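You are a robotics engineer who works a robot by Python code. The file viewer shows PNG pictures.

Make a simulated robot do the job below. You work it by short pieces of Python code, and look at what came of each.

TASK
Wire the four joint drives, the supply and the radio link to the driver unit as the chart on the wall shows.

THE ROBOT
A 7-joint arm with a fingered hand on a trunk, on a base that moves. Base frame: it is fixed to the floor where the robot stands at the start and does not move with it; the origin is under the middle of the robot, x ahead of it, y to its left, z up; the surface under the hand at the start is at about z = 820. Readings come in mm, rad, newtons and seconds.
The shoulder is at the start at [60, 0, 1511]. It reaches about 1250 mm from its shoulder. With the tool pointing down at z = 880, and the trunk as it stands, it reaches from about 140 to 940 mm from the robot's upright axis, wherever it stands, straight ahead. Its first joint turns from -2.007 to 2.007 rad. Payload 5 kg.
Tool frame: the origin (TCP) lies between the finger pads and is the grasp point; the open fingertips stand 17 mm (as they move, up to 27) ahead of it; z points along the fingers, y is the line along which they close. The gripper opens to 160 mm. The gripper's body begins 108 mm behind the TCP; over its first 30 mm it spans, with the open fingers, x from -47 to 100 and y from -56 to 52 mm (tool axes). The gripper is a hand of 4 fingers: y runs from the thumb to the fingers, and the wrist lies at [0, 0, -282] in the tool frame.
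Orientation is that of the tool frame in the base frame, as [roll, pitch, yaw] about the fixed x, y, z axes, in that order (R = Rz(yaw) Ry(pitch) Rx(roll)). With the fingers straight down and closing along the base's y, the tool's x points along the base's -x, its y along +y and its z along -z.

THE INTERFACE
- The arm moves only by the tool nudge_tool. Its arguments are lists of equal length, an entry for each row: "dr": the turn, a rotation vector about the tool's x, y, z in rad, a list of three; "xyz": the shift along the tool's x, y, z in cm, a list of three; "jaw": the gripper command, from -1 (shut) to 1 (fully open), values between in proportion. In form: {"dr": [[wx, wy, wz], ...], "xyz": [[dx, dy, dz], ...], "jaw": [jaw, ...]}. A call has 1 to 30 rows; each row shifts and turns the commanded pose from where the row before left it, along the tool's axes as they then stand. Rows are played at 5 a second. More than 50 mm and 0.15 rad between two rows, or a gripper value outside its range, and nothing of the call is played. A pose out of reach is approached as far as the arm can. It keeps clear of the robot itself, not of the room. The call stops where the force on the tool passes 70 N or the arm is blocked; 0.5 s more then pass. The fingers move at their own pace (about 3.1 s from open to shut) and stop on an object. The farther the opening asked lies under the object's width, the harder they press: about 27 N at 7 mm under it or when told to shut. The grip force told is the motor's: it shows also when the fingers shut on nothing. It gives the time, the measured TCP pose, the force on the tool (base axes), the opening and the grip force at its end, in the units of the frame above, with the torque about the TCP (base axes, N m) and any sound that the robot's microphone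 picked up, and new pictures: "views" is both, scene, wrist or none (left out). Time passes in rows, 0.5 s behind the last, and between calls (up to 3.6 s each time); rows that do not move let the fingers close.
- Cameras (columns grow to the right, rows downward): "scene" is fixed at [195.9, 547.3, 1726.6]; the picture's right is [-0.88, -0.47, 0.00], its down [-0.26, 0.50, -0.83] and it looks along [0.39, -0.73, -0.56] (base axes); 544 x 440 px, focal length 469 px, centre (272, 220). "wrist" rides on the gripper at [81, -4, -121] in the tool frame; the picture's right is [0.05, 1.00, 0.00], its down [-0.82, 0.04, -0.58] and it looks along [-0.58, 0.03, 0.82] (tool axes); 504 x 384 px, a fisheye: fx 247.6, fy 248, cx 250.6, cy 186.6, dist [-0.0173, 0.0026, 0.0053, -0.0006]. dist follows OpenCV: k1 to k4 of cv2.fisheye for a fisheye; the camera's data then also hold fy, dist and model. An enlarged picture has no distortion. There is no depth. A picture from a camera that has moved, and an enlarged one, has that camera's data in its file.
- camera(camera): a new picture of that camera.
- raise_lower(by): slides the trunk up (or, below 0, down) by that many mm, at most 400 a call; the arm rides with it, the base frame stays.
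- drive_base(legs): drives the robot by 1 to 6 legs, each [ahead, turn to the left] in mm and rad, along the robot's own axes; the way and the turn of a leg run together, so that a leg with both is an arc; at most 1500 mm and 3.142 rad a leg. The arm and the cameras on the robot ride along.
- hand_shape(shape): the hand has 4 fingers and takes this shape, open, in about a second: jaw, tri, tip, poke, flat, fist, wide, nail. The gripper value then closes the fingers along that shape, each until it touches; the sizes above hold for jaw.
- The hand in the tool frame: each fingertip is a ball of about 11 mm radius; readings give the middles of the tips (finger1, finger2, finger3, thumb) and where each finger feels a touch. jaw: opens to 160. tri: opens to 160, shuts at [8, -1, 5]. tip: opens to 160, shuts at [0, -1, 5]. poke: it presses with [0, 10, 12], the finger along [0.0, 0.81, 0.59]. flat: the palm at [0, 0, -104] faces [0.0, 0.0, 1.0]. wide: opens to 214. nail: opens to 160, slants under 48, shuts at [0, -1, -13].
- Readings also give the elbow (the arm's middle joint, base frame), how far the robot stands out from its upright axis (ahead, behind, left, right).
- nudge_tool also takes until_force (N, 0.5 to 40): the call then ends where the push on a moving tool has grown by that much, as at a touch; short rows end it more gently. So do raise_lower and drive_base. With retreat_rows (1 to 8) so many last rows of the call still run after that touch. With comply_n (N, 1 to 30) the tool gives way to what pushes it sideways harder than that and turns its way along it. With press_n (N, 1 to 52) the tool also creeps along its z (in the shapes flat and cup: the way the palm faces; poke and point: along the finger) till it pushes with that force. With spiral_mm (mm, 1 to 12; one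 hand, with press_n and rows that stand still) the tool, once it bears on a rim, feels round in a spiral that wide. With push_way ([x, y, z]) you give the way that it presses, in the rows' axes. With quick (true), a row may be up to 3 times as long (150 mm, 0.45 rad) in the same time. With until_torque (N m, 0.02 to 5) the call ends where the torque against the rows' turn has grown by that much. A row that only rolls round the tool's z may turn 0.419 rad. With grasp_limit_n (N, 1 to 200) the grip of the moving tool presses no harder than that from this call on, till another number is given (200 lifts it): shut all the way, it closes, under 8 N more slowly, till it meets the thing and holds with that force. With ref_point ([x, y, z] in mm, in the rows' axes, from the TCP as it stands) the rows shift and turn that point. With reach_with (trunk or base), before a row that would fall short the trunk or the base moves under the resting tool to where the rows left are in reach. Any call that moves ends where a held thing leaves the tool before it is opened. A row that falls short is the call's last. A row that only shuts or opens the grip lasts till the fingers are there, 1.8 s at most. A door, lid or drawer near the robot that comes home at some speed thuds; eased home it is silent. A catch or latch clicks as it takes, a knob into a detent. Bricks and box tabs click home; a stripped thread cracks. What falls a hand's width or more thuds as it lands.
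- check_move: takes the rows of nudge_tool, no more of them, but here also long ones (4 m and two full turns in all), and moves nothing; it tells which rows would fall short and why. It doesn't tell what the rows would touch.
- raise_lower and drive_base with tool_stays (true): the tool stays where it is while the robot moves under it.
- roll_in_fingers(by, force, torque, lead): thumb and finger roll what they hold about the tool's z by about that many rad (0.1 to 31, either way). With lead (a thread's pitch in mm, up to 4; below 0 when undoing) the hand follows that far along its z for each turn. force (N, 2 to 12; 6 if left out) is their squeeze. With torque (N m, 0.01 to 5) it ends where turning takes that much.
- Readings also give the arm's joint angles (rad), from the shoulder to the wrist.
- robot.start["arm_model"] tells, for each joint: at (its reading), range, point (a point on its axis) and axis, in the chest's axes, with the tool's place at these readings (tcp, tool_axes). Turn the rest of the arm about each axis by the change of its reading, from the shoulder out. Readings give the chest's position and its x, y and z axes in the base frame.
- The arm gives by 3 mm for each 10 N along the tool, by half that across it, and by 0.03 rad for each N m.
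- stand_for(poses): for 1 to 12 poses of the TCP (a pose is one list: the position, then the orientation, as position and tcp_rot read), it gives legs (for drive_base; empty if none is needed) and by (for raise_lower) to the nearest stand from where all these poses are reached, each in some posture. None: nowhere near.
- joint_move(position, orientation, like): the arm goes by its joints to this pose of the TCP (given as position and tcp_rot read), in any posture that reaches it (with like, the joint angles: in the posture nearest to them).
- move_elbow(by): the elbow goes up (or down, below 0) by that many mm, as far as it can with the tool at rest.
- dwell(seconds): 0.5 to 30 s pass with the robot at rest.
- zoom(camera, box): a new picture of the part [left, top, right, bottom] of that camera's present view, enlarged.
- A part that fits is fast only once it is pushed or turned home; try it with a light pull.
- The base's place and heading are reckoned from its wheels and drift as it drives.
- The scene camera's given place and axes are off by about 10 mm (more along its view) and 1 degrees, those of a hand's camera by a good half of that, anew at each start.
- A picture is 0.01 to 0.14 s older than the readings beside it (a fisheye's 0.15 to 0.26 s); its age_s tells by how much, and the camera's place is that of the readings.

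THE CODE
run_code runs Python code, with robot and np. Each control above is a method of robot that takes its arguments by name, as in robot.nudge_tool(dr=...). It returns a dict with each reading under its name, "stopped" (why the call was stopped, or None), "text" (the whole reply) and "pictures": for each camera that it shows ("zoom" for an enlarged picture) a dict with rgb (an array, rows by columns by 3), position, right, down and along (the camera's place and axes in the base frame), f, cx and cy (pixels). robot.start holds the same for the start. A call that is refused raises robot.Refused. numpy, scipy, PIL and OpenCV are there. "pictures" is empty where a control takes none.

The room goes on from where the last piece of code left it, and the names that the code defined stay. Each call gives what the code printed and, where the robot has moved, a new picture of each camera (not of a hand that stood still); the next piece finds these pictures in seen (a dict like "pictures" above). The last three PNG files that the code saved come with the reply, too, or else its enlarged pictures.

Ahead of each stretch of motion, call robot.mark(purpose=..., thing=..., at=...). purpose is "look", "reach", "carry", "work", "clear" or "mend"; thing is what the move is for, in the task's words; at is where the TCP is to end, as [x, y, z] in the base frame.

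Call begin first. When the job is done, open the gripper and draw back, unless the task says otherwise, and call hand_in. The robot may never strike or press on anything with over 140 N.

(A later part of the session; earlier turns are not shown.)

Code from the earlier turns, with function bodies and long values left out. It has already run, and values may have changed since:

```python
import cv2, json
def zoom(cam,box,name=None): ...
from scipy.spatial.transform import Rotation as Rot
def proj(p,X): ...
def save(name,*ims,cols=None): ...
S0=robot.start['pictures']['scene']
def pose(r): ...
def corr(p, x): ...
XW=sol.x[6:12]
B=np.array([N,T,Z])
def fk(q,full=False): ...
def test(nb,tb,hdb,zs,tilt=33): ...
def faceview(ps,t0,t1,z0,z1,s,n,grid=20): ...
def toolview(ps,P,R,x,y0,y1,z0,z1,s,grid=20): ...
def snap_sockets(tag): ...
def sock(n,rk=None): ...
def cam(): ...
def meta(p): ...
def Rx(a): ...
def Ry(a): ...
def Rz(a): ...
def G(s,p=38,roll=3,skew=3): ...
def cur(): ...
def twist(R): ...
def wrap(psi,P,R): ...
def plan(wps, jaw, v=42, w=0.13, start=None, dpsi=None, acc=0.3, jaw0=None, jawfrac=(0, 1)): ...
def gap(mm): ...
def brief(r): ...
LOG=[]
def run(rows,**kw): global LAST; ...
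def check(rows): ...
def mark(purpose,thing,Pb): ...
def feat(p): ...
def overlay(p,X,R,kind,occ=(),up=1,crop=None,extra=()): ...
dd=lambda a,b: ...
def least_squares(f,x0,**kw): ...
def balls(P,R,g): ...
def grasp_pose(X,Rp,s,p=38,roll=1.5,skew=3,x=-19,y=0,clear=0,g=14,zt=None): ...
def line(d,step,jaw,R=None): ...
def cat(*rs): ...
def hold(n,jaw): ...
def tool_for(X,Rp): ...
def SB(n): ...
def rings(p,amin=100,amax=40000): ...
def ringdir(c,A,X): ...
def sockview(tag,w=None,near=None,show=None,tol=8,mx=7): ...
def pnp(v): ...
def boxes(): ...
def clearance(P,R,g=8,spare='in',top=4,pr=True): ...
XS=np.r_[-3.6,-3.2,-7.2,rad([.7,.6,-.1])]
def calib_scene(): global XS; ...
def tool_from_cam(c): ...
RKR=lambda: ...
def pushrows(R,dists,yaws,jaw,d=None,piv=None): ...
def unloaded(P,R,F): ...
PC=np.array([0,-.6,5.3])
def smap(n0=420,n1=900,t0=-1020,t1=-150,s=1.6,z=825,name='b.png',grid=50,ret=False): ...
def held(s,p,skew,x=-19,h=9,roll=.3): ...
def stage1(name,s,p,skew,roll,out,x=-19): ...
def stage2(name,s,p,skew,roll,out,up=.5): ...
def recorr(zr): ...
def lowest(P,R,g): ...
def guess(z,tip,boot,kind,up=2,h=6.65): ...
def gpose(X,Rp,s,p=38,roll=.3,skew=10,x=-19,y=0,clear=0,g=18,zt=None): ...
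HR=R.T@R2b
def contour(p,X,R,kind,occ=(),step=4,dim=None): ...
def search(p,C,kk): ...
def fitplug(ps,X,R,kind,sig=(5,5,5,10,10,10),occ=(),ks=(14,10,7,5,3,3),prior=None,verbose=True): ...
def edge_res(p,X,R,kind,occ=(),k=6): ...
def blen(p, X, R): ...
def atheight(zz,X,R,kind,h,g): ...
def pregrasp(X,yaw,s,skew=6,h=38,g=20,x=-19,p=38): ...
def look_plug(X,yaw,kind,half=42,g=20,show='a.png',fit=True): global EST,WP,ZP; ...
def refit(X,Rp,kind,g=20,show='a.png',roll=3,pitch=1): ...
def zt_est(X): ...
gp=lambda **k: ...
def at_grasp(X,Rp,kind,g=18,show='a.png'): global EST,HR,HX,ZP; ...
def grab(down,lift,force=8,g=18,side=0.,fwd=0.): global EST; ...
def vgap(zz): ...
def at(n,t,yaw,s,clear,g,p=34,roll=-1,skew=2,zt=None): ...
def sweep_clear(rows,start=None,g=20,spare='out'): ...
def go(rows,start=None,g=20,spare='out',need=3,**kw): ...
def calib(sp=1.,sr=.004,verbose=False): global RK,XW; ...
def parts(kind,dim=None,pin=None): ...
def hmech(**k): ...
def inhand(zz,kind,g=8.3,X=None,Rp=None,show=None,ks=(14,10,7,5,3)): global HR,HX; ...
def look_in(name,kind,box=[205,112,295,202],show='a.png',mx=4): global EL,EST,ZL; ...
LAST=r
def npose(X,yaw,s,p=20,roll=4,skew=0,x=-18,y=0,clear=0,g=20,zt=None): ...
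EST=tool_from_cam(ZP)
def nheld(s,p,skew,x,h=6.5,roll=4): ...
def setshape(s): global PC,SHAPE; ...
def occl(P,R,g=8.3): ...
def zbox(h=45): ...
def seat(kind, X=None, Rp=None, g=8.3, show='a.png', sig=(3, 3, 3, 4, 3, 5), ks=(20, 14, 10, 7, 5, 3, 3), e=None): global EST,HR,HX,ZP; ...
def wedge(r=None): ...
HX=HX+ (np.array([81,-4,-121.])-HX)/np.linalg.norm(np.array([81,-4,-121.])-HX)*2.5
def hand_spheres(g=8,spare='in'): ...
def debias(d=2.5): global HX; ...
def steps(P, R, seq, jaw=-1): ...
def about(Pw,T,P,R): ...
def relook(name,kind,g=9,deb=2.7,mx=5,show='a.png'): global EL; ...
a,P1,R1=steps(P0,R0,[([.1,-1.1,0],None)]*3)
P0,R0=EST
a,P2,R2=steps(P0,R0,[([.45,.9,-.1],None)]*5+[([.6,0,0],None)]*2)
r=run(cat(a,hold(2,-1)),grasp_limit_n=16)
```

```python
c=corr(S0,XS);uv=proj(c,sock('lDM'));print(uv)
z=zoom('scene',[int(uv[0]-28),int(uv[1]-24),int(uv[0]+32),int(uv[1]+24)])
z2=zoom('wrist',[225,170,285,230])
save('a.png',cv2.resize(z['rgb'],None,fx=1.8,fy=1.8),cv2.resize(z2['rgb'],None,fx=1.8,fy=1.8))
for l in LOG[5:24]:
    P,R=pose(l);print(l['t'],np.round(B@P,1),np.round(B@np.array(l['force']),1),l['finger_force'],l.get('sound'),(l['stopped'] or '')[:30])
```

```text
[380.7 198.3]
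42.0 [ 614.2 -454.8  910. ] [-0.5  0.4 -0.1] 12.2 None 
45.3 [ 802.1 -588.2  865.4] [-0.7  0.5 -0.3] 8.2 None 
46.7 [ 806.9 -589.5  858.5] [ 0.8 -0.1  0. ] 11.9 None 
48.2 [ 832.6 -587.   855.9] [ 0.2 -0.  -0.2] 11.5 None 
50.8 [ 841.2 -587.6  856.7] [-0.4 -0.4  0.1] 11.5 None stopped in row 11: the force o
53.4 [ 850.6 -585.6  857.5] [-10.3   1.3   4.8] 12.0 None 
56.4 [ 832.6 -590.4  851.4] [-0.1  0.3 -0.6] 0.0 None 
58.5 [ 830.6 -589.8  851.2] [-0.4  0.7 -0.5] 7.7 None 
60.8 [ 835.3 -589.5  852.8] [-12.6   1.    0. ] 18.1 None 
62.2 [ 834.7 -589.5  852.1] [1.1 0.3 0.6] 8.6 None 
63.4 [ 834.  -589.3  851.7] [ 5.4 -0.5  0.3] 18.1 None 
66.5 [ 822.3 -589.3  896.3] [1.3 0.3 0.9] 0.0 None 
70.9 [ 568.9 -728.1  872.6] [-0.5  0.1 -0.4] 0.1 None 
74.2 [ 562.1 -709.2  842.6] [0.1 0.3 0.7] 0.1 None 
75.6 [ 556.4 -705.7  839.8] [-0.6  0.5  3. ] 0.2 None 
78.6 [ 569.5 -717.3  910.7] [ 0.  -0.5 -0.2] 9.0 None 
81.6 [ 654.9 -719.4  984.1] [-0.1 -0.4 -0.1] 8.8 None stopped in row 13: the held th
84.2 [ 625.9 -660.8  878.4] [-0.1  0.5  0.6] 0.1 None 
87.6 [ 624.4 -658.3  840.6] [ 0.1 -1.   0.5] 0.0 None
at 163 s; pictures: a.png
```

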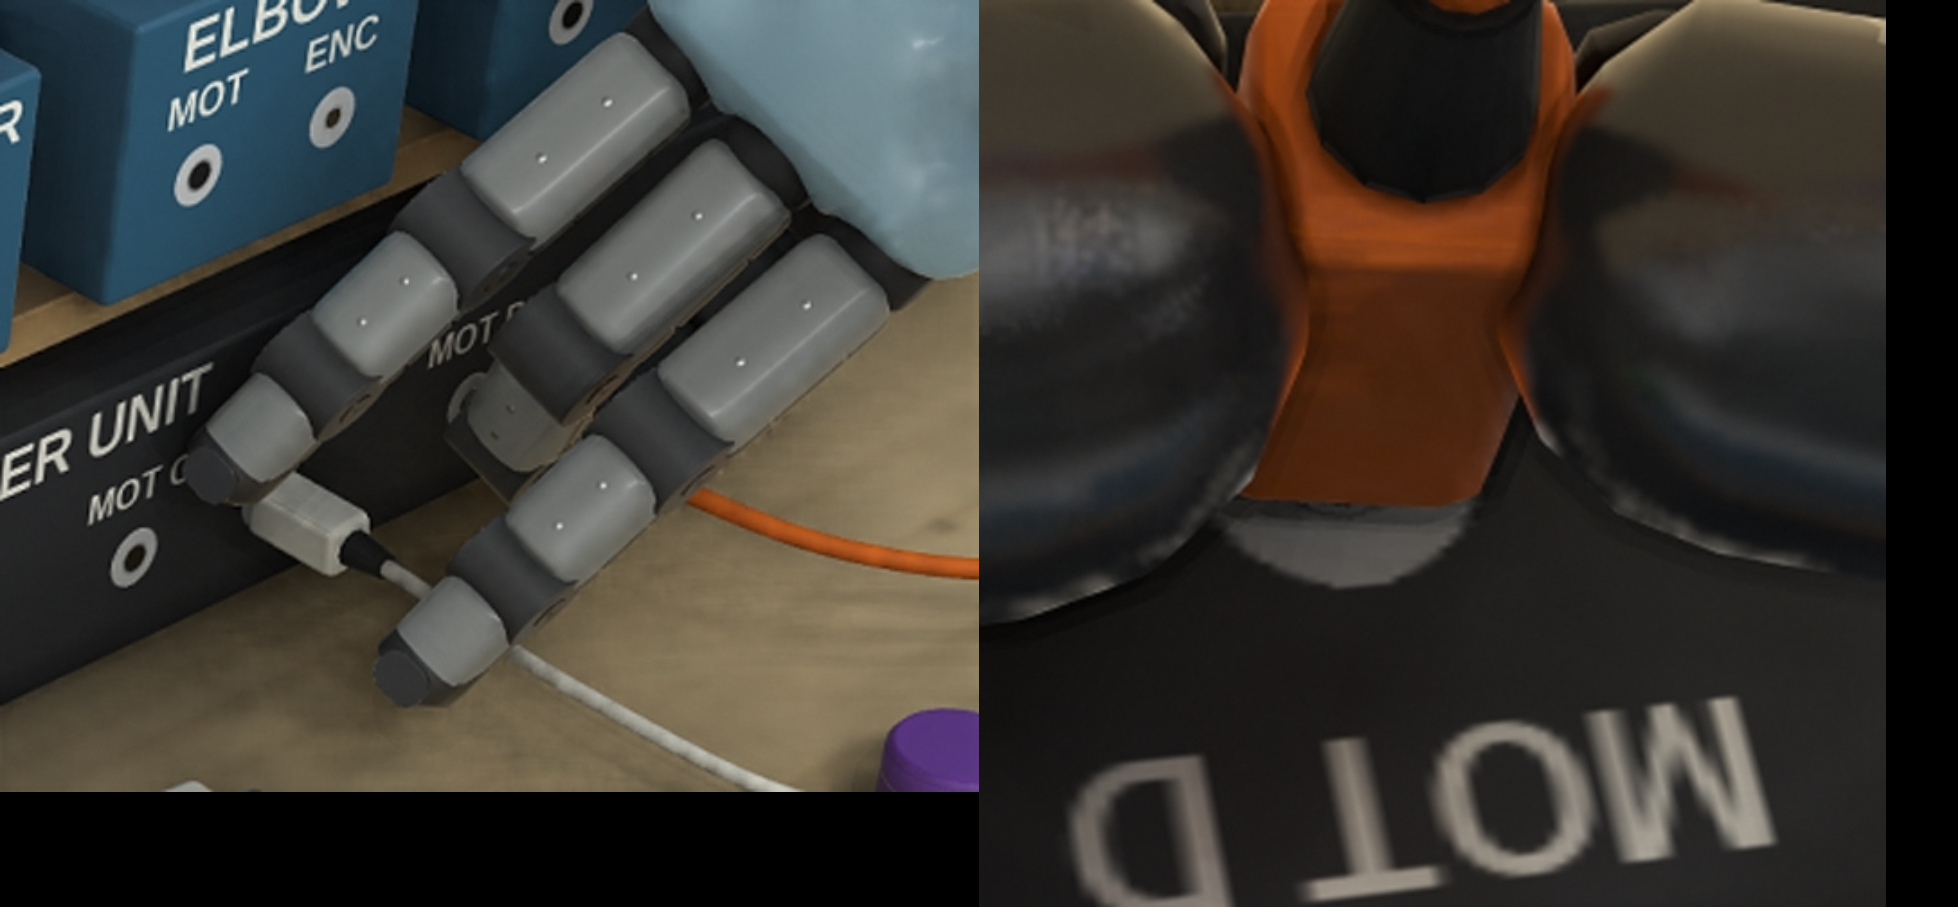

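```python
P0,R0=EST
S_=SB('lDM');Pn=P0+np.array([1.3,0.5,-.6])
print('now',end='');clearance(Pn,R0,8)
for ro in(0,10,14,17,20):
  for dy in(-3,-4.5,-6):
    T=Rz(dy+7.5)@Rx(ro)@Rz(-7.5)
    for adv in(0,3):
        P=S_+[adv+2.7,0,0]+T@(Pn-(S_+[2.7,0,0]));print(ro,dy,adv,end='');clearance(P,T@R0,8,top=3)
```

```text
now   clear: spare/driver 2.3, sparenail/driver 2.6, th/driver 7.0, box/drv-180 8.3
0 -3 0   clear: sparenail/driver -2.8, spare/driver -2.7, th/driver 9.2
0 -3 3   clear: sparenail/driver -5.8, spare/driver -5.7, th/driver 6.2
0 -4.5 0   clear: sparenail/driver -5.6, spare/driver -5.2, th/driver 10.3
0 -4.5 3   clear: sparenail/driver -8.6, spare/driver -8.2, th/driver 7.3
0 -6 0   clear: sparenail/driver -8.3, spare/driver -7.7, spare/drv-60 10.5
0 -6 3   clear: sparenail/driver -11.3, spare/driver -10.7, spare/drv-60 8.0
10 -3 0   clear: sparenail/driver -3.3, spare/driver -3.2, th/table 6.6
10 -3 3   clear: sparenail/driver -6.3, spare/driver -6.2, box/drv-180 5.1
10 -4.5 0   clear: sparenail/driver -5.9, spare/driver -5.5, th/table 6.6
10 -4.5 3   clear: sparenail/driver -8.9, spare/driver -8.5, spare/drv-60 3.8
10 -6 0   clear: sparenail/driver -8.4, spare/driver -7.9, spare/drv-60 4.8
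10 -6 3   clear: sparenail/driver -11.1, spare/driver -10.9, spare/drv-60 2.0
14 -3 0   clear: sparenail/driver -3.5, spare/driver -3.4, th/table 3.9
14 -3 3   clear: spare/driver -6.4, sparenail/driver -4.3, spare/drv-60 2.9
14 -4.5 0   clear: spare/driver -5.7, sparenail/driver -4.3, th/table 3.9
14 -4.5 3   clear: spare/driver -8.7, sparenail/driver -4.3, spare/drv-60 1.2
14 -6 0   clear: spare/driver -8.0, sparenail/driver -4.3, spare/drv-60 2.1
14 -6 3   clear: spare/driver -10.0, sparenail/driver -4.3, spare/drv-60 -0.5
17 -3 0   clear: spare/driver -2.3, sparenail/driver 0.6, th/table 1.8
17 -3 3   clear: spare/driver -4.5, sparenail/driver 0.6, spare/drv-60 1.0
17 -4.5 0   clear: spare/driver -4.0, sparenail/driver 0.6, th/table 1.8
17 -4.5 3   clear: spare/driver -5.4, spare/drv-60 -0.6, sparenail/driver 0.6
17 -6 0   clear: spare/driver -5.2, spare/drv-60 0.2, sparenail/driver 0.6
17 -6 3   clear: spare/driver -5.5, spare/drv-60 -2.1, sparenail/driver -0.8
20 -3 0   clear: th/table -0.2, spare/driver 0.6, spare/drv-60 1.7
20 -3 3   clear: spare/drv-60 -0.8, spare/driver -0.7, th/table -0.2
20 -4.5 0   clear: spare/driver -0.4, th/table -0.2, spare/drv-60 0.0
20 -4.5 3   clear: spare/drv-60 -2.4, spare/driver -1.1, th/table -0.2
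20 -6 0   clear: spare/drv-60 -1.5, spare/driver -1.0, th/table -0.2
20 -6 3   clear: spare/drv-60 -4.2, spare/driver -1.2, spare/shelf -0.9
at 163 s; pictures: none, as the robot has not moved
```

```python
P0,R0=EST
def mf(r=None):
    r=r or LAST;f=B@np.array(r.get('mean force',r['force']));print('   mean F (bench)',np.round(f,2));return f
a,P2,R2=steps(P0,R0,[([-1.25,-1.2,0],None)]*4)
r=run(cat(a,hold(3,-1)));mf();wedge()
X,Rp=relook('lDM','orange')
```

```text
t 165.1 P [ 850.3 -659.4  839.1] psi 9.5 F [ 0.4 -0.  -0.5] gap 7.5 7.2 q [ 1.05  1.55  0.93  1.25 -0.73  0.65 -2.22] ch 1347.7 stopped: None
   > mean force: [0.55, -1.07, -0.15]
   > touch: [-, [-0.2, 6.0, -12.1], -, [-1.2, -7.1, -13.4]]
   > joints allow a turn about the tool's z of: [6.283, -0.873]
   mean F (bench) [ 0.9 -0.8 -0.1]
   wedge: f2 x 1 z -5 deg (r 8.3) | th x -5 z 2 deg (r 11.1)
pnp ['lCM'] cost 0.2 shift [-0.2 -0.1 -0.5] turn [ 0.07 -0.02 -0.03]
plug [ 866.1 -660.5  844.4] rpy [ 9.4 -1.   7.1] | pinch in plug axes [-21.6  -0.4   5.8] tool y in plug axes (skew,roll) 5.3 3.8 tilt 24.6 | tool [ 849.8 -660.1  838.3]
tip-socket [ 0.4 -1.   1.3] face gap 9.0
at 165 s; pictures: scene, wrist, a.png
```

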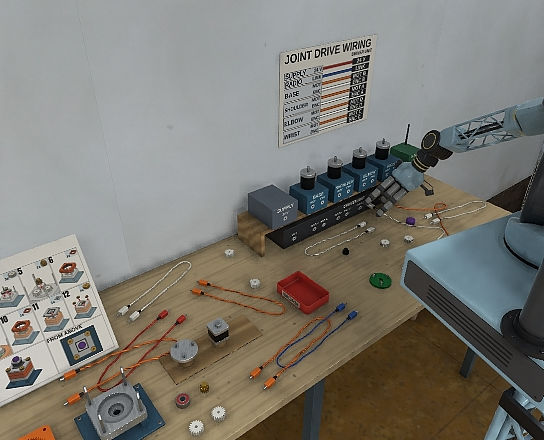

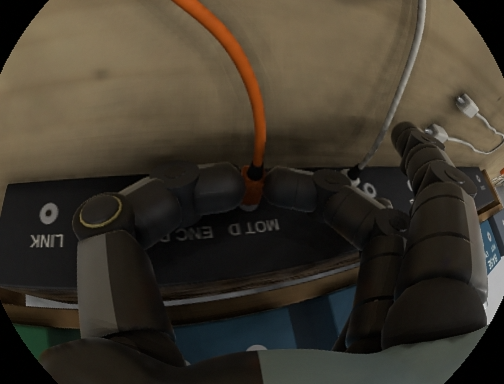

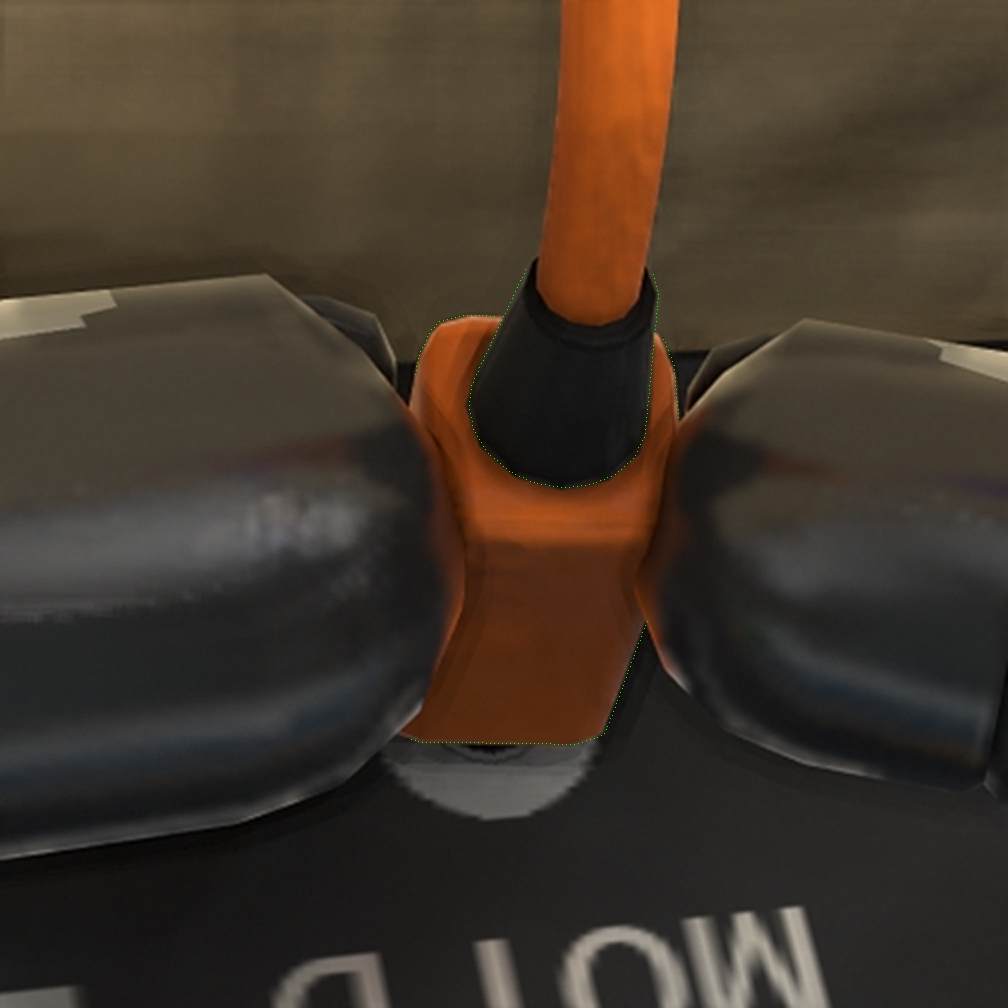

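```python
P0,R0=EST
tipw=P0+R0@(HX+8.5*HR[:,0]);ax=R0@HR[:,0]
def orbit(P,R,piv,Ts,ds=None,jaw=-1):
    rows=dict(dr=[],xyz=[],jaw=[]);piv=np.array(piv,float)
    for k,T in enumerate(Ts):
        d=np.zeros(3) if ds is None else np.array(ds[k],float)
        R2=T@R;P2=piv+T@(P-piv)+d;piv=piv+d
        rows['xyz'].append((R.T@(P2-P)/10).tolist());rows['dr'].append(Rot.from_matrix(R.T@R2).as_rotvec().tolist());rows['jaw'].append(jaw);P,R=P2,R2
    return rows,P,R
Tr=lambda a,v:Rot.from_rotvec(np.radians(a)*np.array(v)/np.linalg.norm(v)).as_matrix()
a,P1,R1=orbit(P0,R0,tipw,[Tr(k,ax) for k in(2,3.5,4,4,3,2)]+[Rz(-1.7)]*3,[[.25,.1,0]]*6+[[0,0,0]]*3)
clearance(P1+[1,0,0],R1,8);check(a)
r=run(cat(a,hold(3,-1)),grasp_limit_n=22);mf();wedge()
X,Rp=relook('lDM','orange')
```

```text
clear: spare/driver -1.9, th/table 0.8, spare/drv-60 1.4, sparenail/driver 3.3
9 rows: every row is in reach
fingertips at the last pose, as now bent (base frame): [[508.0, -854.0, 873.0], [503.0, -939.0, 856.0], [554.0, -882.0, 898.0], [494.0, -966.0, 841.0]]
t 167.6 P [ 850.5 -655.9  839.9] psi 0.5 F [-4.2 -5.2  0.1] gap 6.7 21.8 q [ 1.06  1.7   1.06  1.02 -0.54  0.93 -2.31] ch 1347.7 stopped: None
   > mean force: [-4.84, -1.79, -0.25]
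   > touch: [-, [0.3, 5.8, -12.8], [-31.9, 91.7, 12.0], [-3.5, -7.3, -10.2]]
   > joints allow a turn about the tool's z of: [5.934, -0.873]
   mean F (bench) [-3.7 -3.6 -0.2]
   wedge: f2 x -1 z -7 deg (r 6.6) | th x -24 z 22 deg (r 11.2)
pnp ['lCM', 'lL', 'uWM'] cost 12.3 shift [-1.2 -1.7 -0.5] turn [0.01 0.08 0.06]
plug [ 865.6 -660.   844.4] rpy [27.9 -1.3  3.8] | pinch in plug axes [-20.8  -0.5   5.1] tool y in plug axes (skew,roll) 3.6 4.0 tilt 25.4 | tool [ 850.3 -656.7  838.7]
tip-socket [-0.1 -1.2  1.2] face gap 9.6
at 168 s; pictures: scene, wrist, a.png
```

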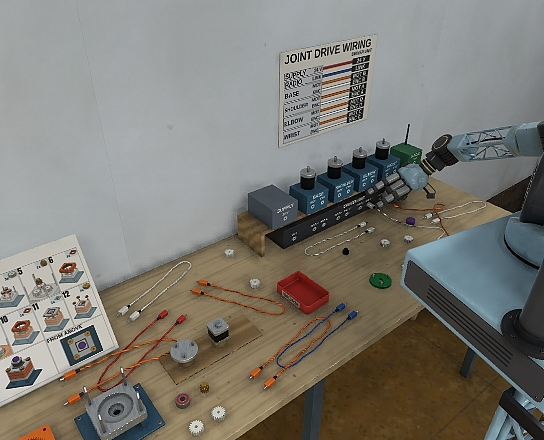

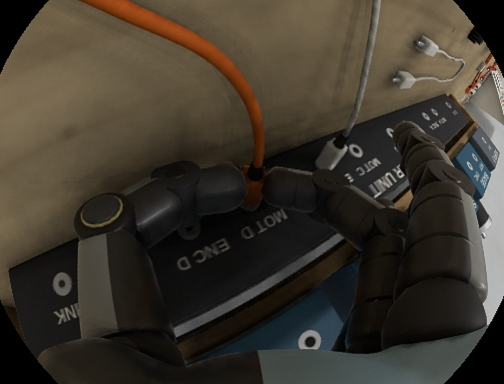

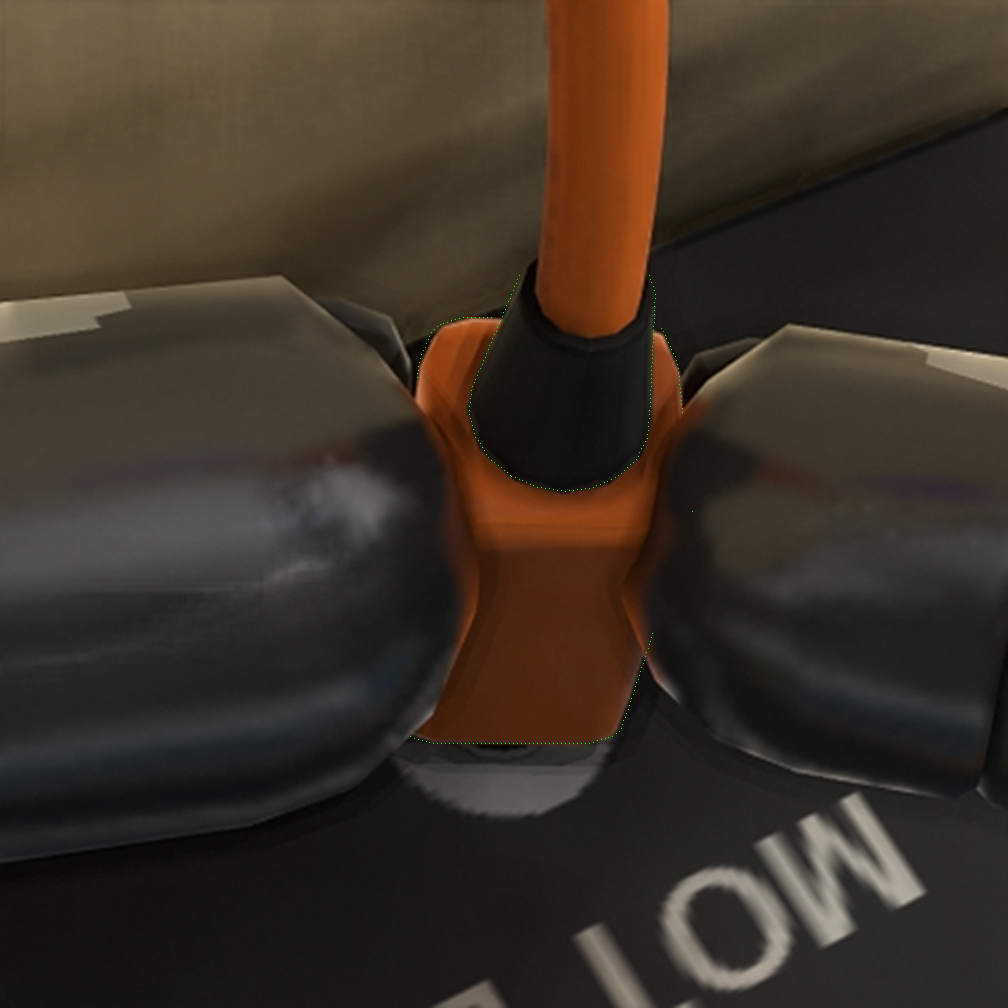

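```python
P0,R0=EST
a,P2,R2=steps(P0,R0,[([.5,-.8,.1],None)]*2+[([.9,0,0],None)]*5)
r=run(cat(a,hold(3,-1)));mf();wedge();print(r['ft_torque'],r['fingertips'])
X,Rp=relook('lDM','orange',deb=0)
```

```text
t 169.7 P [ 852.2 -656.9  841.4] psi 0.5 F [-12.6  -0.5   1. ] gap 6.9 22.2 q [ 1.06  1.7   1.06  1.01 -0.54  0.94 -2.31] ch 1346.9 stopped: None
   > mean force: [-12.14, 3.86, 0.79]
   > touch: [-, [0.0, 6.4, -13.0], [-31.4, 91.5, 9.3], [-0.9, -7.2, -11.7]]
   > joints allow a turn about the tool's z of: [5.934, -0.873]
   mean F (bench) [-12.7  -1.5   0.8]
   wedge: f2 x -4 z -9 deg (r 6.1) | th x -5 z 21 deg (r 10.3)
[0.01, -0.14, 0.02] [[29.4, 95.5, 4.1], [0.4, 12.4, -12.0], [-29.8, 95.3, 3.5], [0.0, -16.8, -15.4]]
pnp ['lCM', 'lL', 'uWM'] cost 7.2 shift [-0.   0.3 -1.6] turn [-0.08  0.23 -0.  ]
plug [ 866.4 -660.5  844.7] rpy [28.9  1.   7.2] | pinch in plug axes [-20.   -0.6   4.7] tool y in plug axes (skew,roll) 2.2 2.8 tilt 29.2 | tool [ 852.4 -658.3  839.4]
tip-socket [ 3.  -0.2  0.2] face gap 6.4
at 170 s; pictures: scene, wrist, a.png
```

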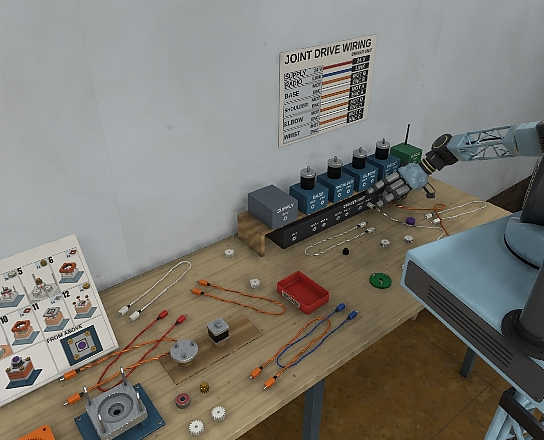

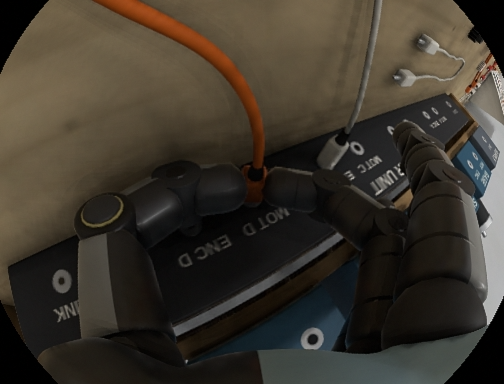

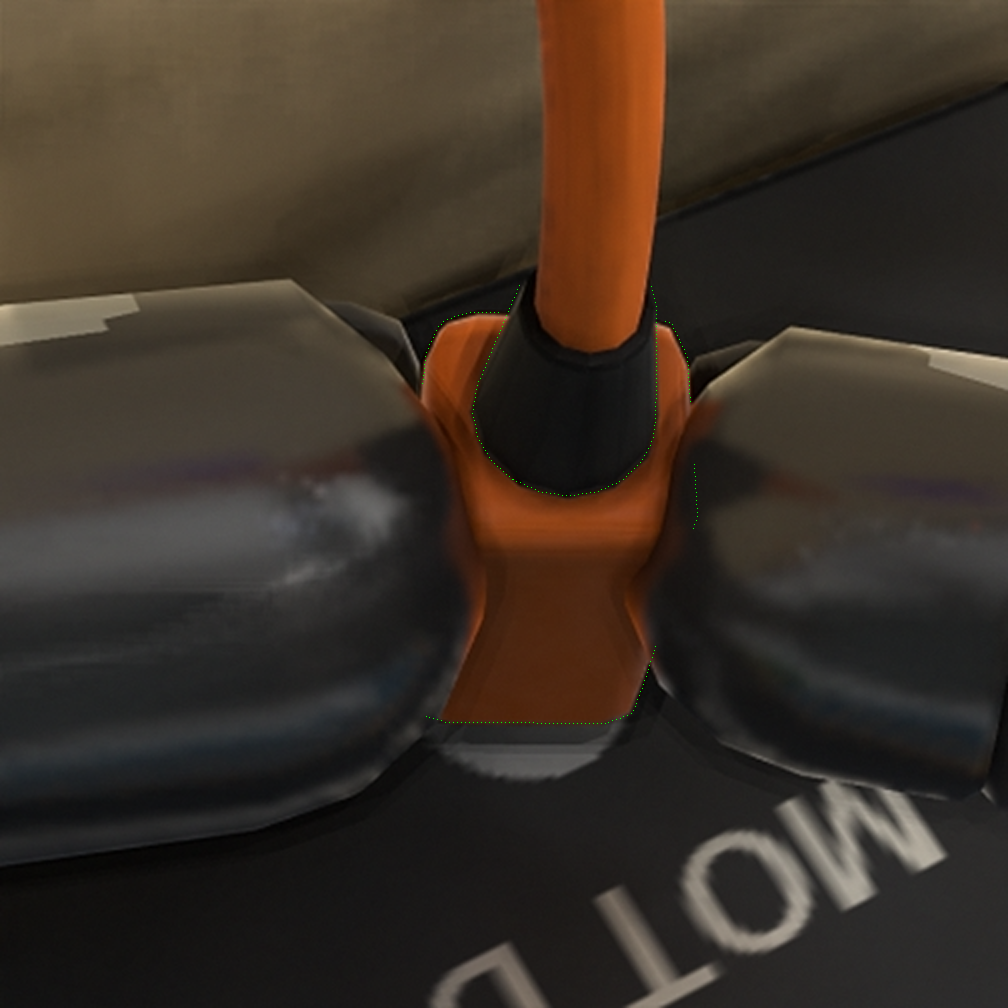

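```python
P0,R0=EST
a,P2,R2=steps(P0,R0,[([.7,.7,-.1],None)]*4)
r=run(cat(a,hold(3,-1)),grasp_limit_n=27);mf();wedge();print(r['ft_torque'],r['fingertips'])
X,Rp=relook('lDM','orange',deb=0)
```

```text
t 171.2 P [ 854.1 -656.9  840.1] psi 0.5 F [-19.7  -5.5  -0.1] gap 7.1 27.2 q [ 1.06  1.7   1.06  1.   -0.54  0.94 -2.31] ch 1346.9 stopped: None
   > mean force: [-18.72, 3.47, 0.25]
   > touch: [-, [0.7, 5.8, -11.8], [-34.2, 92.0, 0.7], [-2.3, -7.0, -10.2]]
   > joints allow a turn about the tool's z of: [5.934, -0.873]
   mean F (bench) [-18.5  -4.5   0.2]
   wedge: f2 x 7 z 11 deg (r 7.7) | th x -13 z 28 deg (r 11.3)
[0.01, -0.26, -0.01] [[29.4, 95.5, 4.1], [-0.2, 13.3, -13.2], [-29.8, 95.3, 3.5], [0.0, -16.8, -15.4]]
pnp ['lCM', 'lL', 'uWM'] cost 9.1 shift [ 0.7 -2.  -1.4] turn [-0.02  0.16  0.04]
plug [ 867.1 -660.3  844.8] rpy [29.   0.9  7.2] | pinch in plug axes [-19.8  -0.7   4.6] tool y in plug axes (skew,roll) 2.1 2.7 tilt 29.2 | tool [ 853.3 -658.   839.2]
tip-socket [3.8 0.  0.3] face gap 5.6
at 171 s; pictures: scene, wrist, a.png
```

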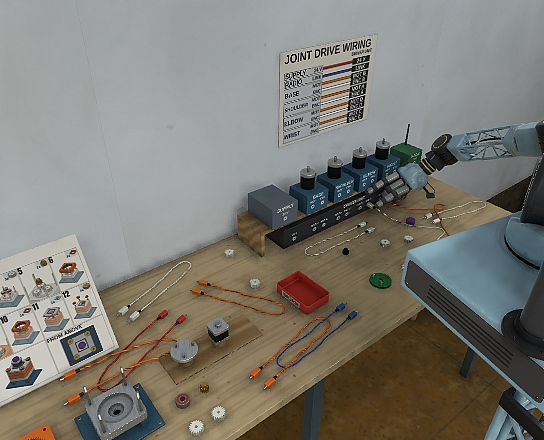

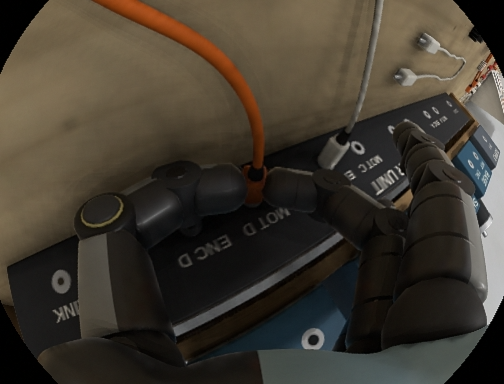

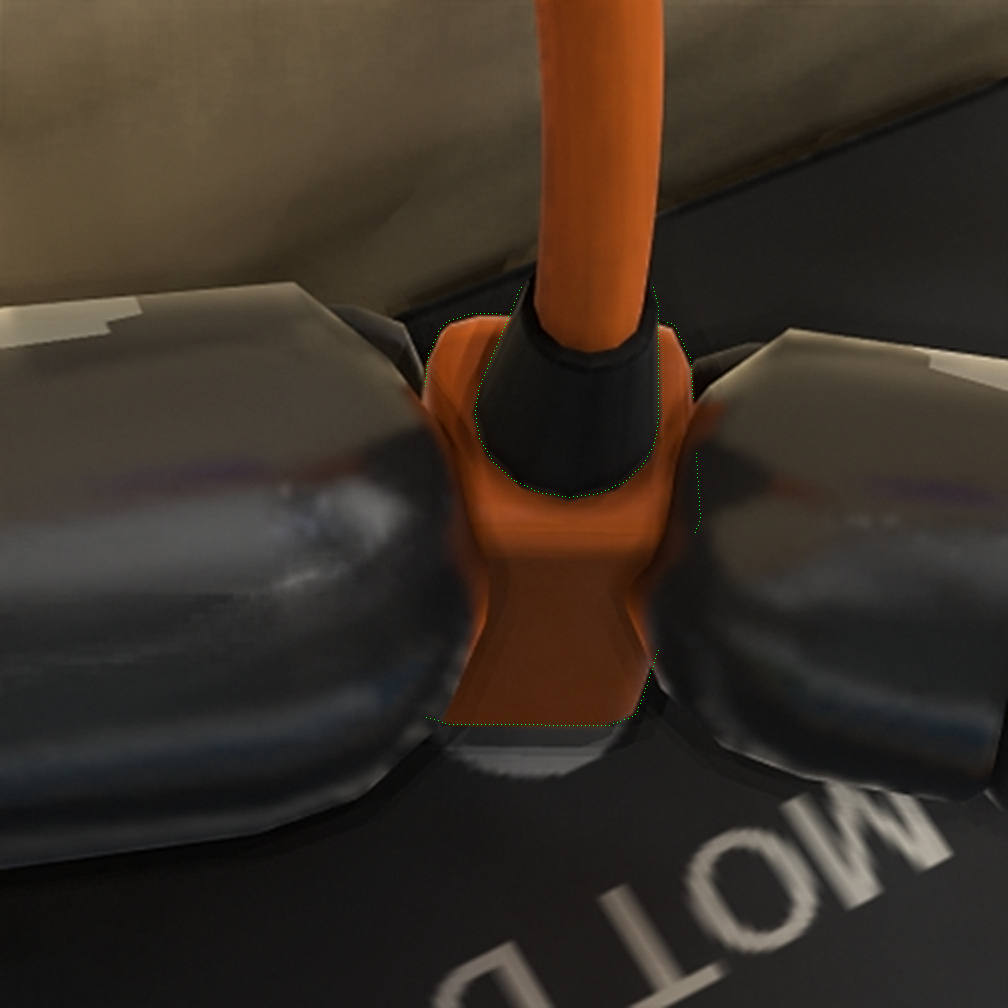

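```python
P0,R0=EST
tipw=P0+R0@(HX+8*HR[:,0])
a,P1,R1=orbit(P0,R0,tipw,[Rz(-.9)]*4,[[-.3,.3,0]]*4)
r=run(cat(a,hold(3,-1)));mf();wedge();print(B@np.array(r['ft_torque']),r['fingertips'])
X,Rp=relook('lDM','orange',deb=0)
```

```text
t 172.7 P [ 853.5 -654.7  840.2] psi -1.8 F [-15.   -9.3  -2.8] gap 6.8 26.7 q [ 1.08  1.7   1.06  1.06 -0.54  0.87 -2.29] ch 1348.1 stopped: None
   > mean force: [-18.22, -1.55, -2.79]
   > touch: [-, [0.9, 6.0, -12.1], [-36.6, 93.9, -6.9], [-3.5, -7.0, -9.3]]
   > joints allow a turn about the tool's z of: [5.934, -0.873]
   mean F (bench) [-16.   -8.9  -2.8]
   wedge: f2 x 12 z -6 deg (r 7.0) | th x -20 z 32 deg (r 12.1)
[ 0.2 -0.7  0.6] [[29.4, 95.5, 4.1], [-0.5, 12.8, -11.4], [-29.8, 95.3, 3.5], [0.0, -16.8, -15.4]]
pnp ['lCM', 'lL', 'uWM'] cost 6.3 shift [-0.1 -1.4 -1.7] turn [-0.17  0.18 -0.06]
plug [ 866.8 -660.1  844.8] rpy [28.7 -0.5  3.4] | pinch in plug axes [-19.8  -0.5   4.6] tool y in plug axes (skew,roll) 3.2 2.9 tilt 28.4 | tool [ 853.1 -656.7  839. ]
tip-socket [ 3.6 -0.4  0.5] face gap 5.9
at 173 s; pictures: scene, wrist, a.png
```

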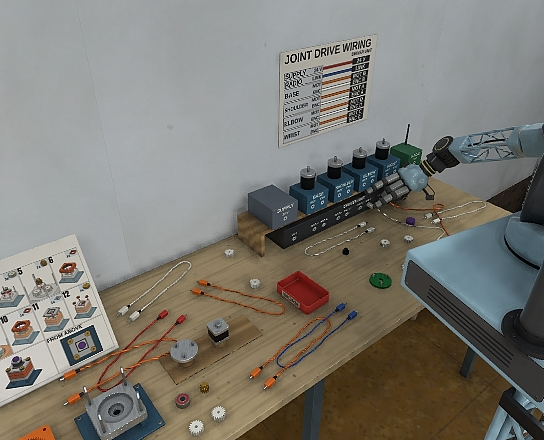

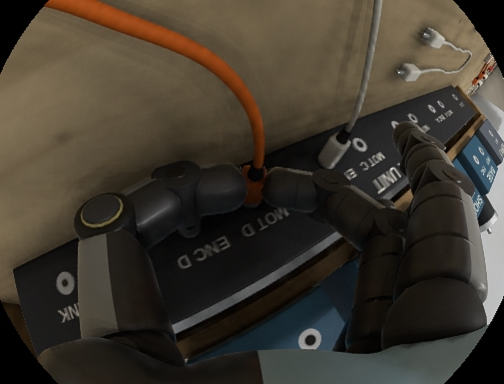

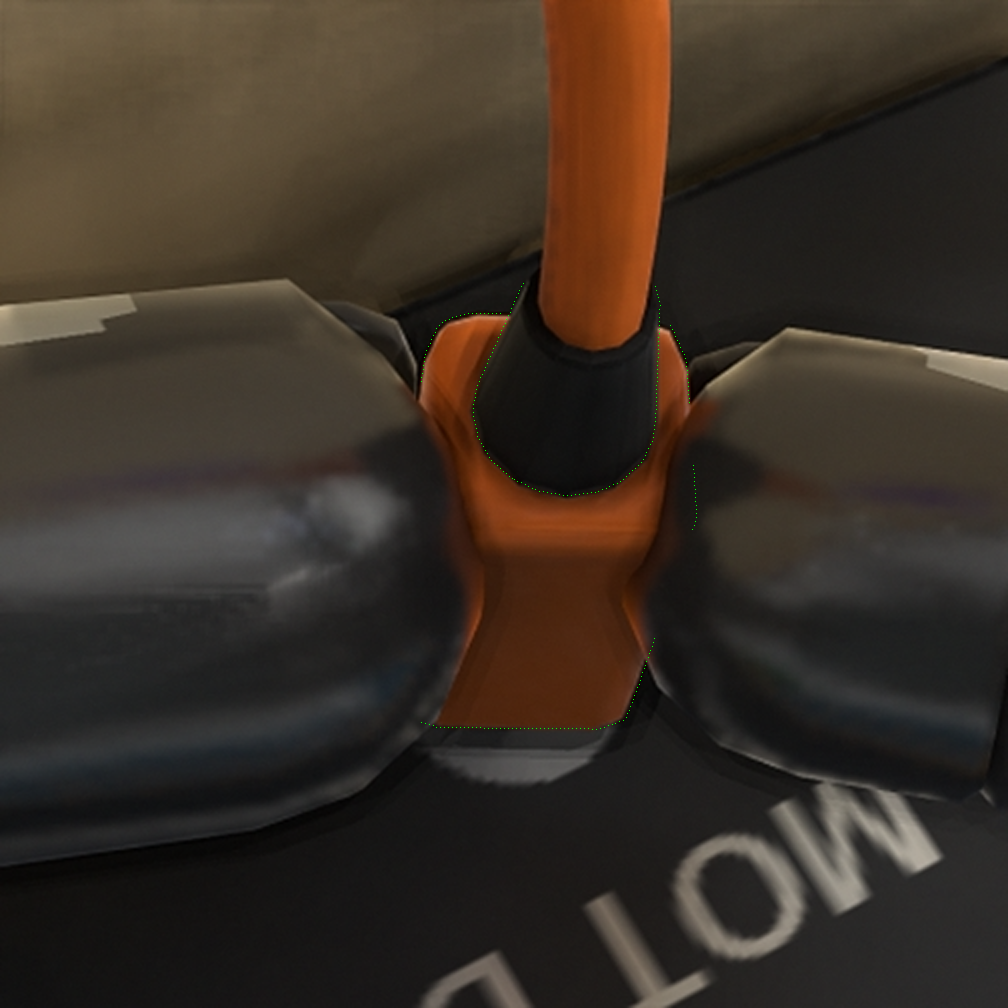

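```python
P0,R0=EST
tipw=P0+R0@(HX+8*HR[:,0])
a,P1,R1=orbit(P0,R0,tipw,[Rz(1.0)]*4+[np.eye(3)]*2,[[-.4,-.9,0]]*4+[[-1.2,-.4,0]]*2)
r=run(cat(a,hold(2,-1)));mf();print(B@np.array(r['ft_torque']))
r=run(hold(3,gap(18)));mf();wedge()
X,Rp=relook('lDM','orange',deb=0,g=18)
```

```text
t 174.4 P [ 853.8 -655.7  840.6] psi 0.6 F [-6.1 -1.6  0.7] gap 6.7 27.0 q [ 1.06  1.7   1.06  1.   -0.54  0.94 -2.32] ch 1346.8 stopped: None
   > mean force: [-6.77, 1.79, 0.5]
   > touch: [-, [1.0, 6.1, -12.2], [-33.2, 91.8, 4.6], [-1.9, -7.2, -11.1]]
   > joints allow a turn about the tool's z of: [5.934, -0.698]
   mean F (bench) [-6.9 -1.2  0.5]
[ 0.1 -0.1 -0.1]
t 176.8 P [ 853.6 -655.6  841.3] psi 0.7 F [-1.3  1.5  5.2] gap 17.9 0.1 q [ 1.06  1.7   1.06  1.01 -0.54  0.94 -2.32] ch 1346.8 stopped: None
   > mean force: [-0.44, 1.55, 2.17]
   > touch: [-, -, [-39.3, 94.4, -6.0], [6.6, -52.7, -10.9]]
   > joints allow a turn about the tool's z of: [5.934, -0.698]
   mean F (bench) [-1.   1.2  2.2]
   wedge: f2 x nan z nan deg (r nan) | th x 168 z 171 deg (r 31.7)
pnp ['lCM', 'lL', 'uWM'] cost 3.9 shift [-1.1 -1.1 -2.2] turn [-0.01  0.11  0.09]
plug [ 866.3 -660.7  844.8] rpy [27.3 -0.3  4.8] | pinch in plug axes [-19.3  -0.5   6.1] tool y in plug axes (skew,roll) 3.7 4.4 tilt 27.0 | tool [ 852.8 -658.   840.3]
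tip-socket [ 3.1 -0.8  0.5] face gap 6.4
at 177 s; pictures: scene, wrist, a.png
```

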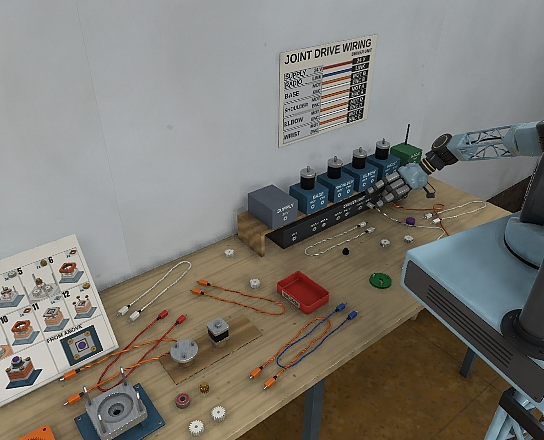

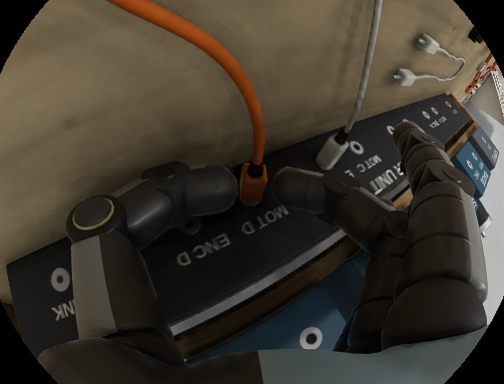

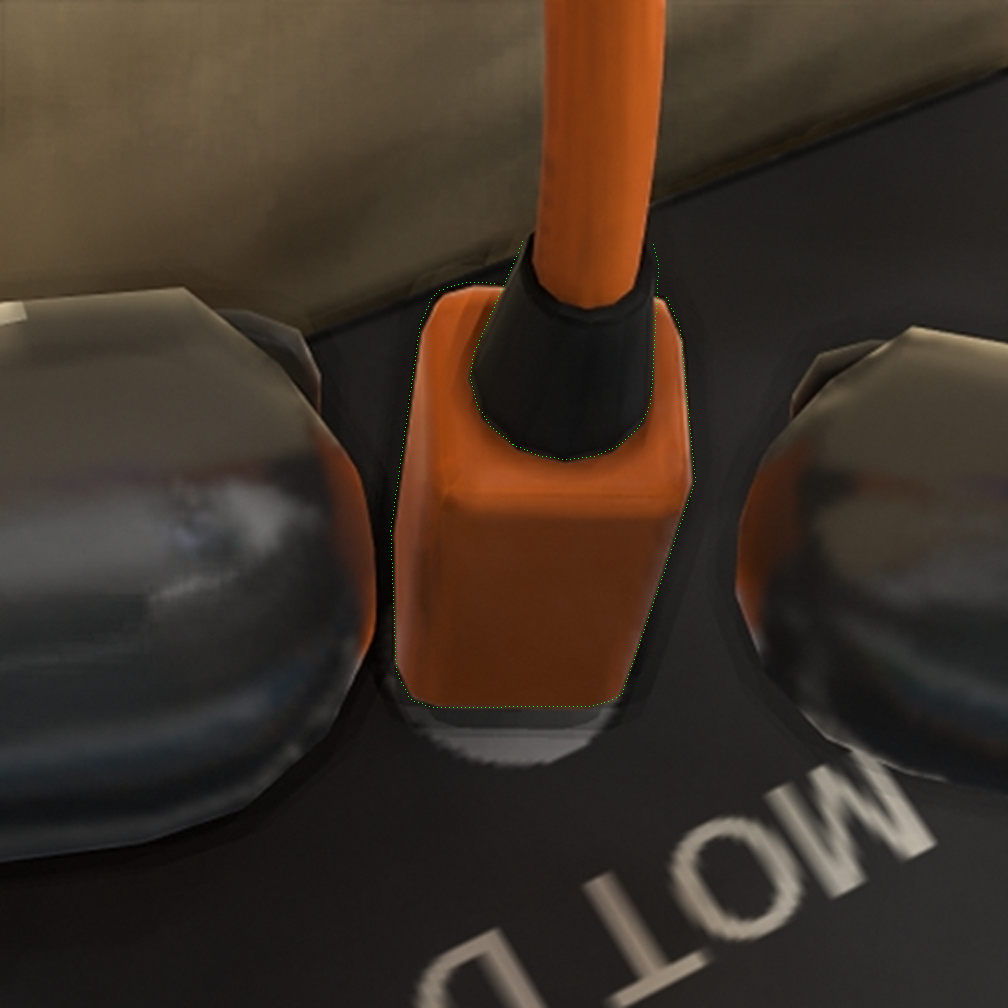

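```python
debias(-1.5);P0,R0=EST
X=P0+R0@HX;Rp=R0@HR;print(X,HR.T@(PC-HX))
Rt=RKR()@G(1,23,19,8.5)
pin=X+Rp@np.array([-33.3,0,-2.0]);Pt=pin-Rt@PC
clearance(Pt,Rt,20,'out');clearance(Pt+[7,3,0],Rt,3,'in')
Rm=Tr(-4,Rp[:,0])@R0;Pm=P0+R0@PC+Rp@np.array([-8,-.6,.3])-Rm@PC
mark('reach','orange plug boot at MOT D',Pt)
rows=plan([(Pm,Rm),(Pt,Rt)],gap(21),start=(P0,R0),v=6,w=.05,acc=.4)
r=run(cat(rows,hold(2,gap(21))));mf()
v=sockview('lDM',near='lDM',mx=5);EL=pnp(v)
X,Rp=seat('orange',X,Rp,g=21,sig=(1.5,1.5,1.5,2,2,3),e=EL)
```

```text
[ 867.7 -660.2  844.3] [-20.6  -0.6   6.7]
   clear: th/table 0.5, thnail/table 6.8, box/drv-180 12.6, spare/driver 18.5
   clear: spare/driver 1.0, sparenail/driver 1.2, th/table 3.3, box/drv-180 5.6
t 179.0 P [ 840.6 -656.1  831.3] psi 4.4 F [-0.1  0.4  0.7] gap 22.3 0.2 q [ 1.02  1.56  0.91  1.19 -0.66  0.75 -2.18] ch 1346.8 stopped: None
   > mean force: [-0.22, -0.48, 1.08]
   > touch: [-, -, -, [5.0, -51.1, -8.3]]
   > joints allow a turn about the tool's z of: [6.109, -1.047]
   mean F (bench) [-0.  -0.5  1.1]
pnp ['lDE', 'lL'] cost 0.9 shift [ 0.3 -1.2 -0.8] turn [ 0.04 -0.09  0.03]
plug [ 866.9 -660.5  844.5] rpy [27.7 -0.1  4.6] | pinch in plug axes [-30.8  -0.9  -2.6] tool y in plug axes (skew,roll) 3.3 -8.8 tilt 21.5 | tool [ 840.6 -657.4  830.3]
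at 179 s; pictures: scene, wrist, a.png
```

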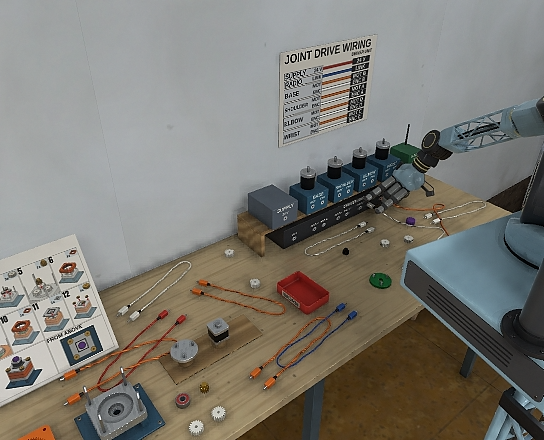

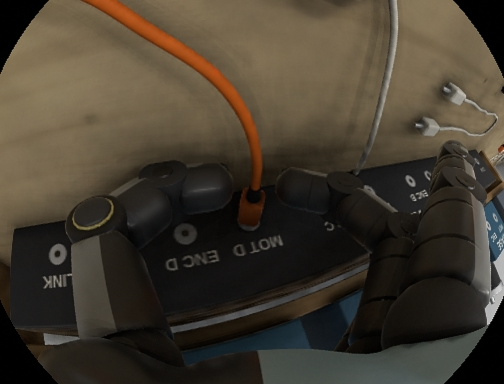

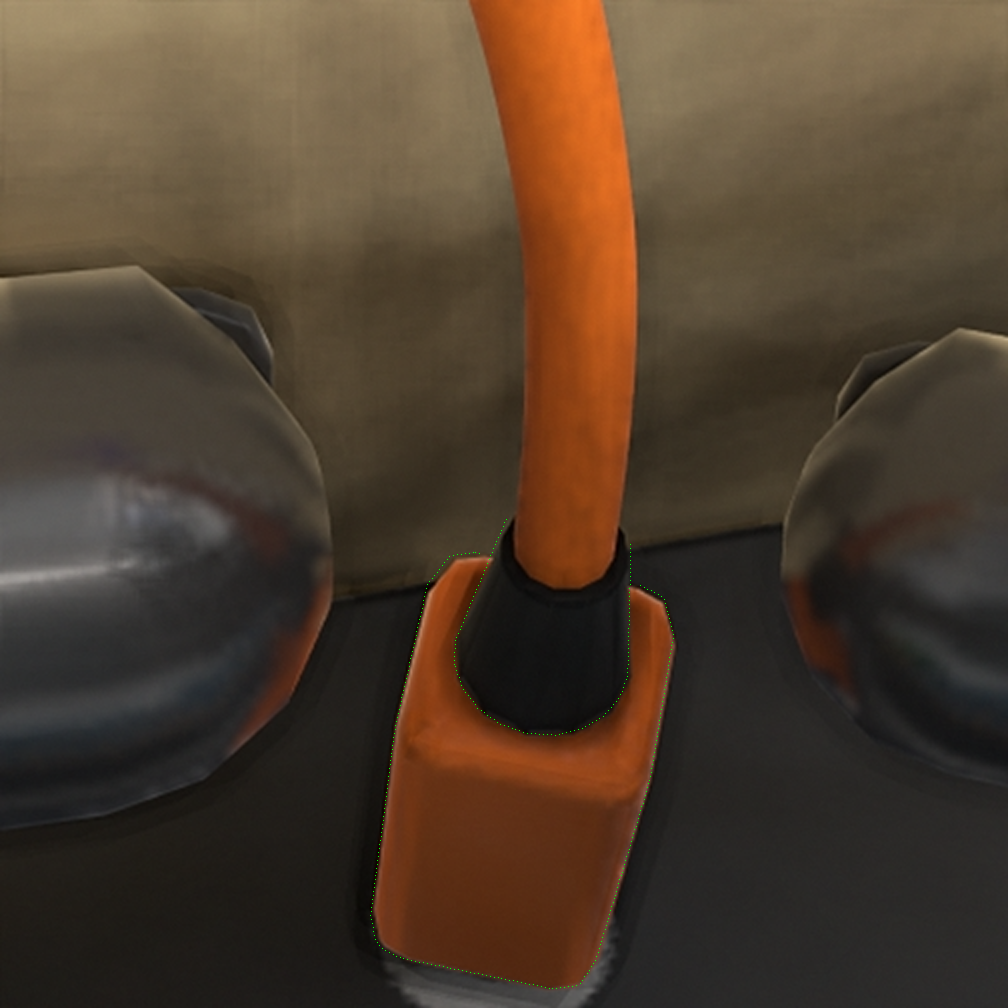

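```python
P0,R0=EST
mark('work','orange plug home into MOT D',P0+[6,2.5,0])
r=run(cat(line([-.7,.3,.3],2,gap(21),R0),hold(3,-1)),grasp_limit_n=22);mf();wedge()
a,P2,R2=steps(P0,R0,[([.6,1.0,0],None)]*3+[([1.1,.2,0],None)]*8)
r=run(cat(a,hold(2,-1)));mf();wedge();print(B@np.array(r['ft_torque']))
v=sockview('lDM',near='lDM',mx=5);EL=pnp(v)
z=zoom('wrist',[205,150,295,240]);save('a.png',cv2.resize(z['rgb'],None,fx=2,fy=2));print(tool_from_cam(corr(corr(z,XW),EL))[0])
```

```text
t 180.9 P [ 838.3 -655.1  831.6] psi 4.4 F [-3.   0.7 -0.3] gap 2.8 22.1 q [ 1.03  1.56  0.91  1.19 -0.66  0.74 -2.18] ch 1346.8 stopped: None
   > mean force: [-2.07, 0.73, 0.09]
   > touch: [-, [-3.0, 3.2, -13.0], -, [-5.8, -5.9, -14.8]]
   > joints allow a turn about the tool's z of: [6.109, -1.047]
   mean F (bench) [-2.2 -0.2  0.1]
   wedge: f2 x -28 z -1 deg (r 6.6) | th x -31 z 4 deg (r 10.7)
t 183.6 P [ 843.6 -653.   829.9] psi 4.0 F [-19.1  -2.2  -0.3] gap 2.5 22.5 q [ 1.02  1.56  0.91  1.18 -0.66  0.74 -2.17] ch 1348.3 stopped: None
   > mean force: [-17.4, 4.85, 0.17]
   > touch: [-, [-3.2, 2.7, -14.2], -, [-6.3, -7.1, -14.2]]
   > joints allow a turn about the tool's z of: [6.109, -1.047]
   > heard: snap
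   mean F (bench) [-17.9  -2.8   0.2]
   wedge: f2 x -28 z -12 deg (r 7.2) | th x -42 z 4 deg (r 9.1)
[ 0.1 -0.2 -0.2]
pnp ['lCM', 'lL'] cost 0.7 shift [-1.  -0.1 -0.7] turn [0.07 0.01 0.11]
[ 843.5 -654.4  829.3]
at 184 s; pictures: scene, wrist, a.png
```

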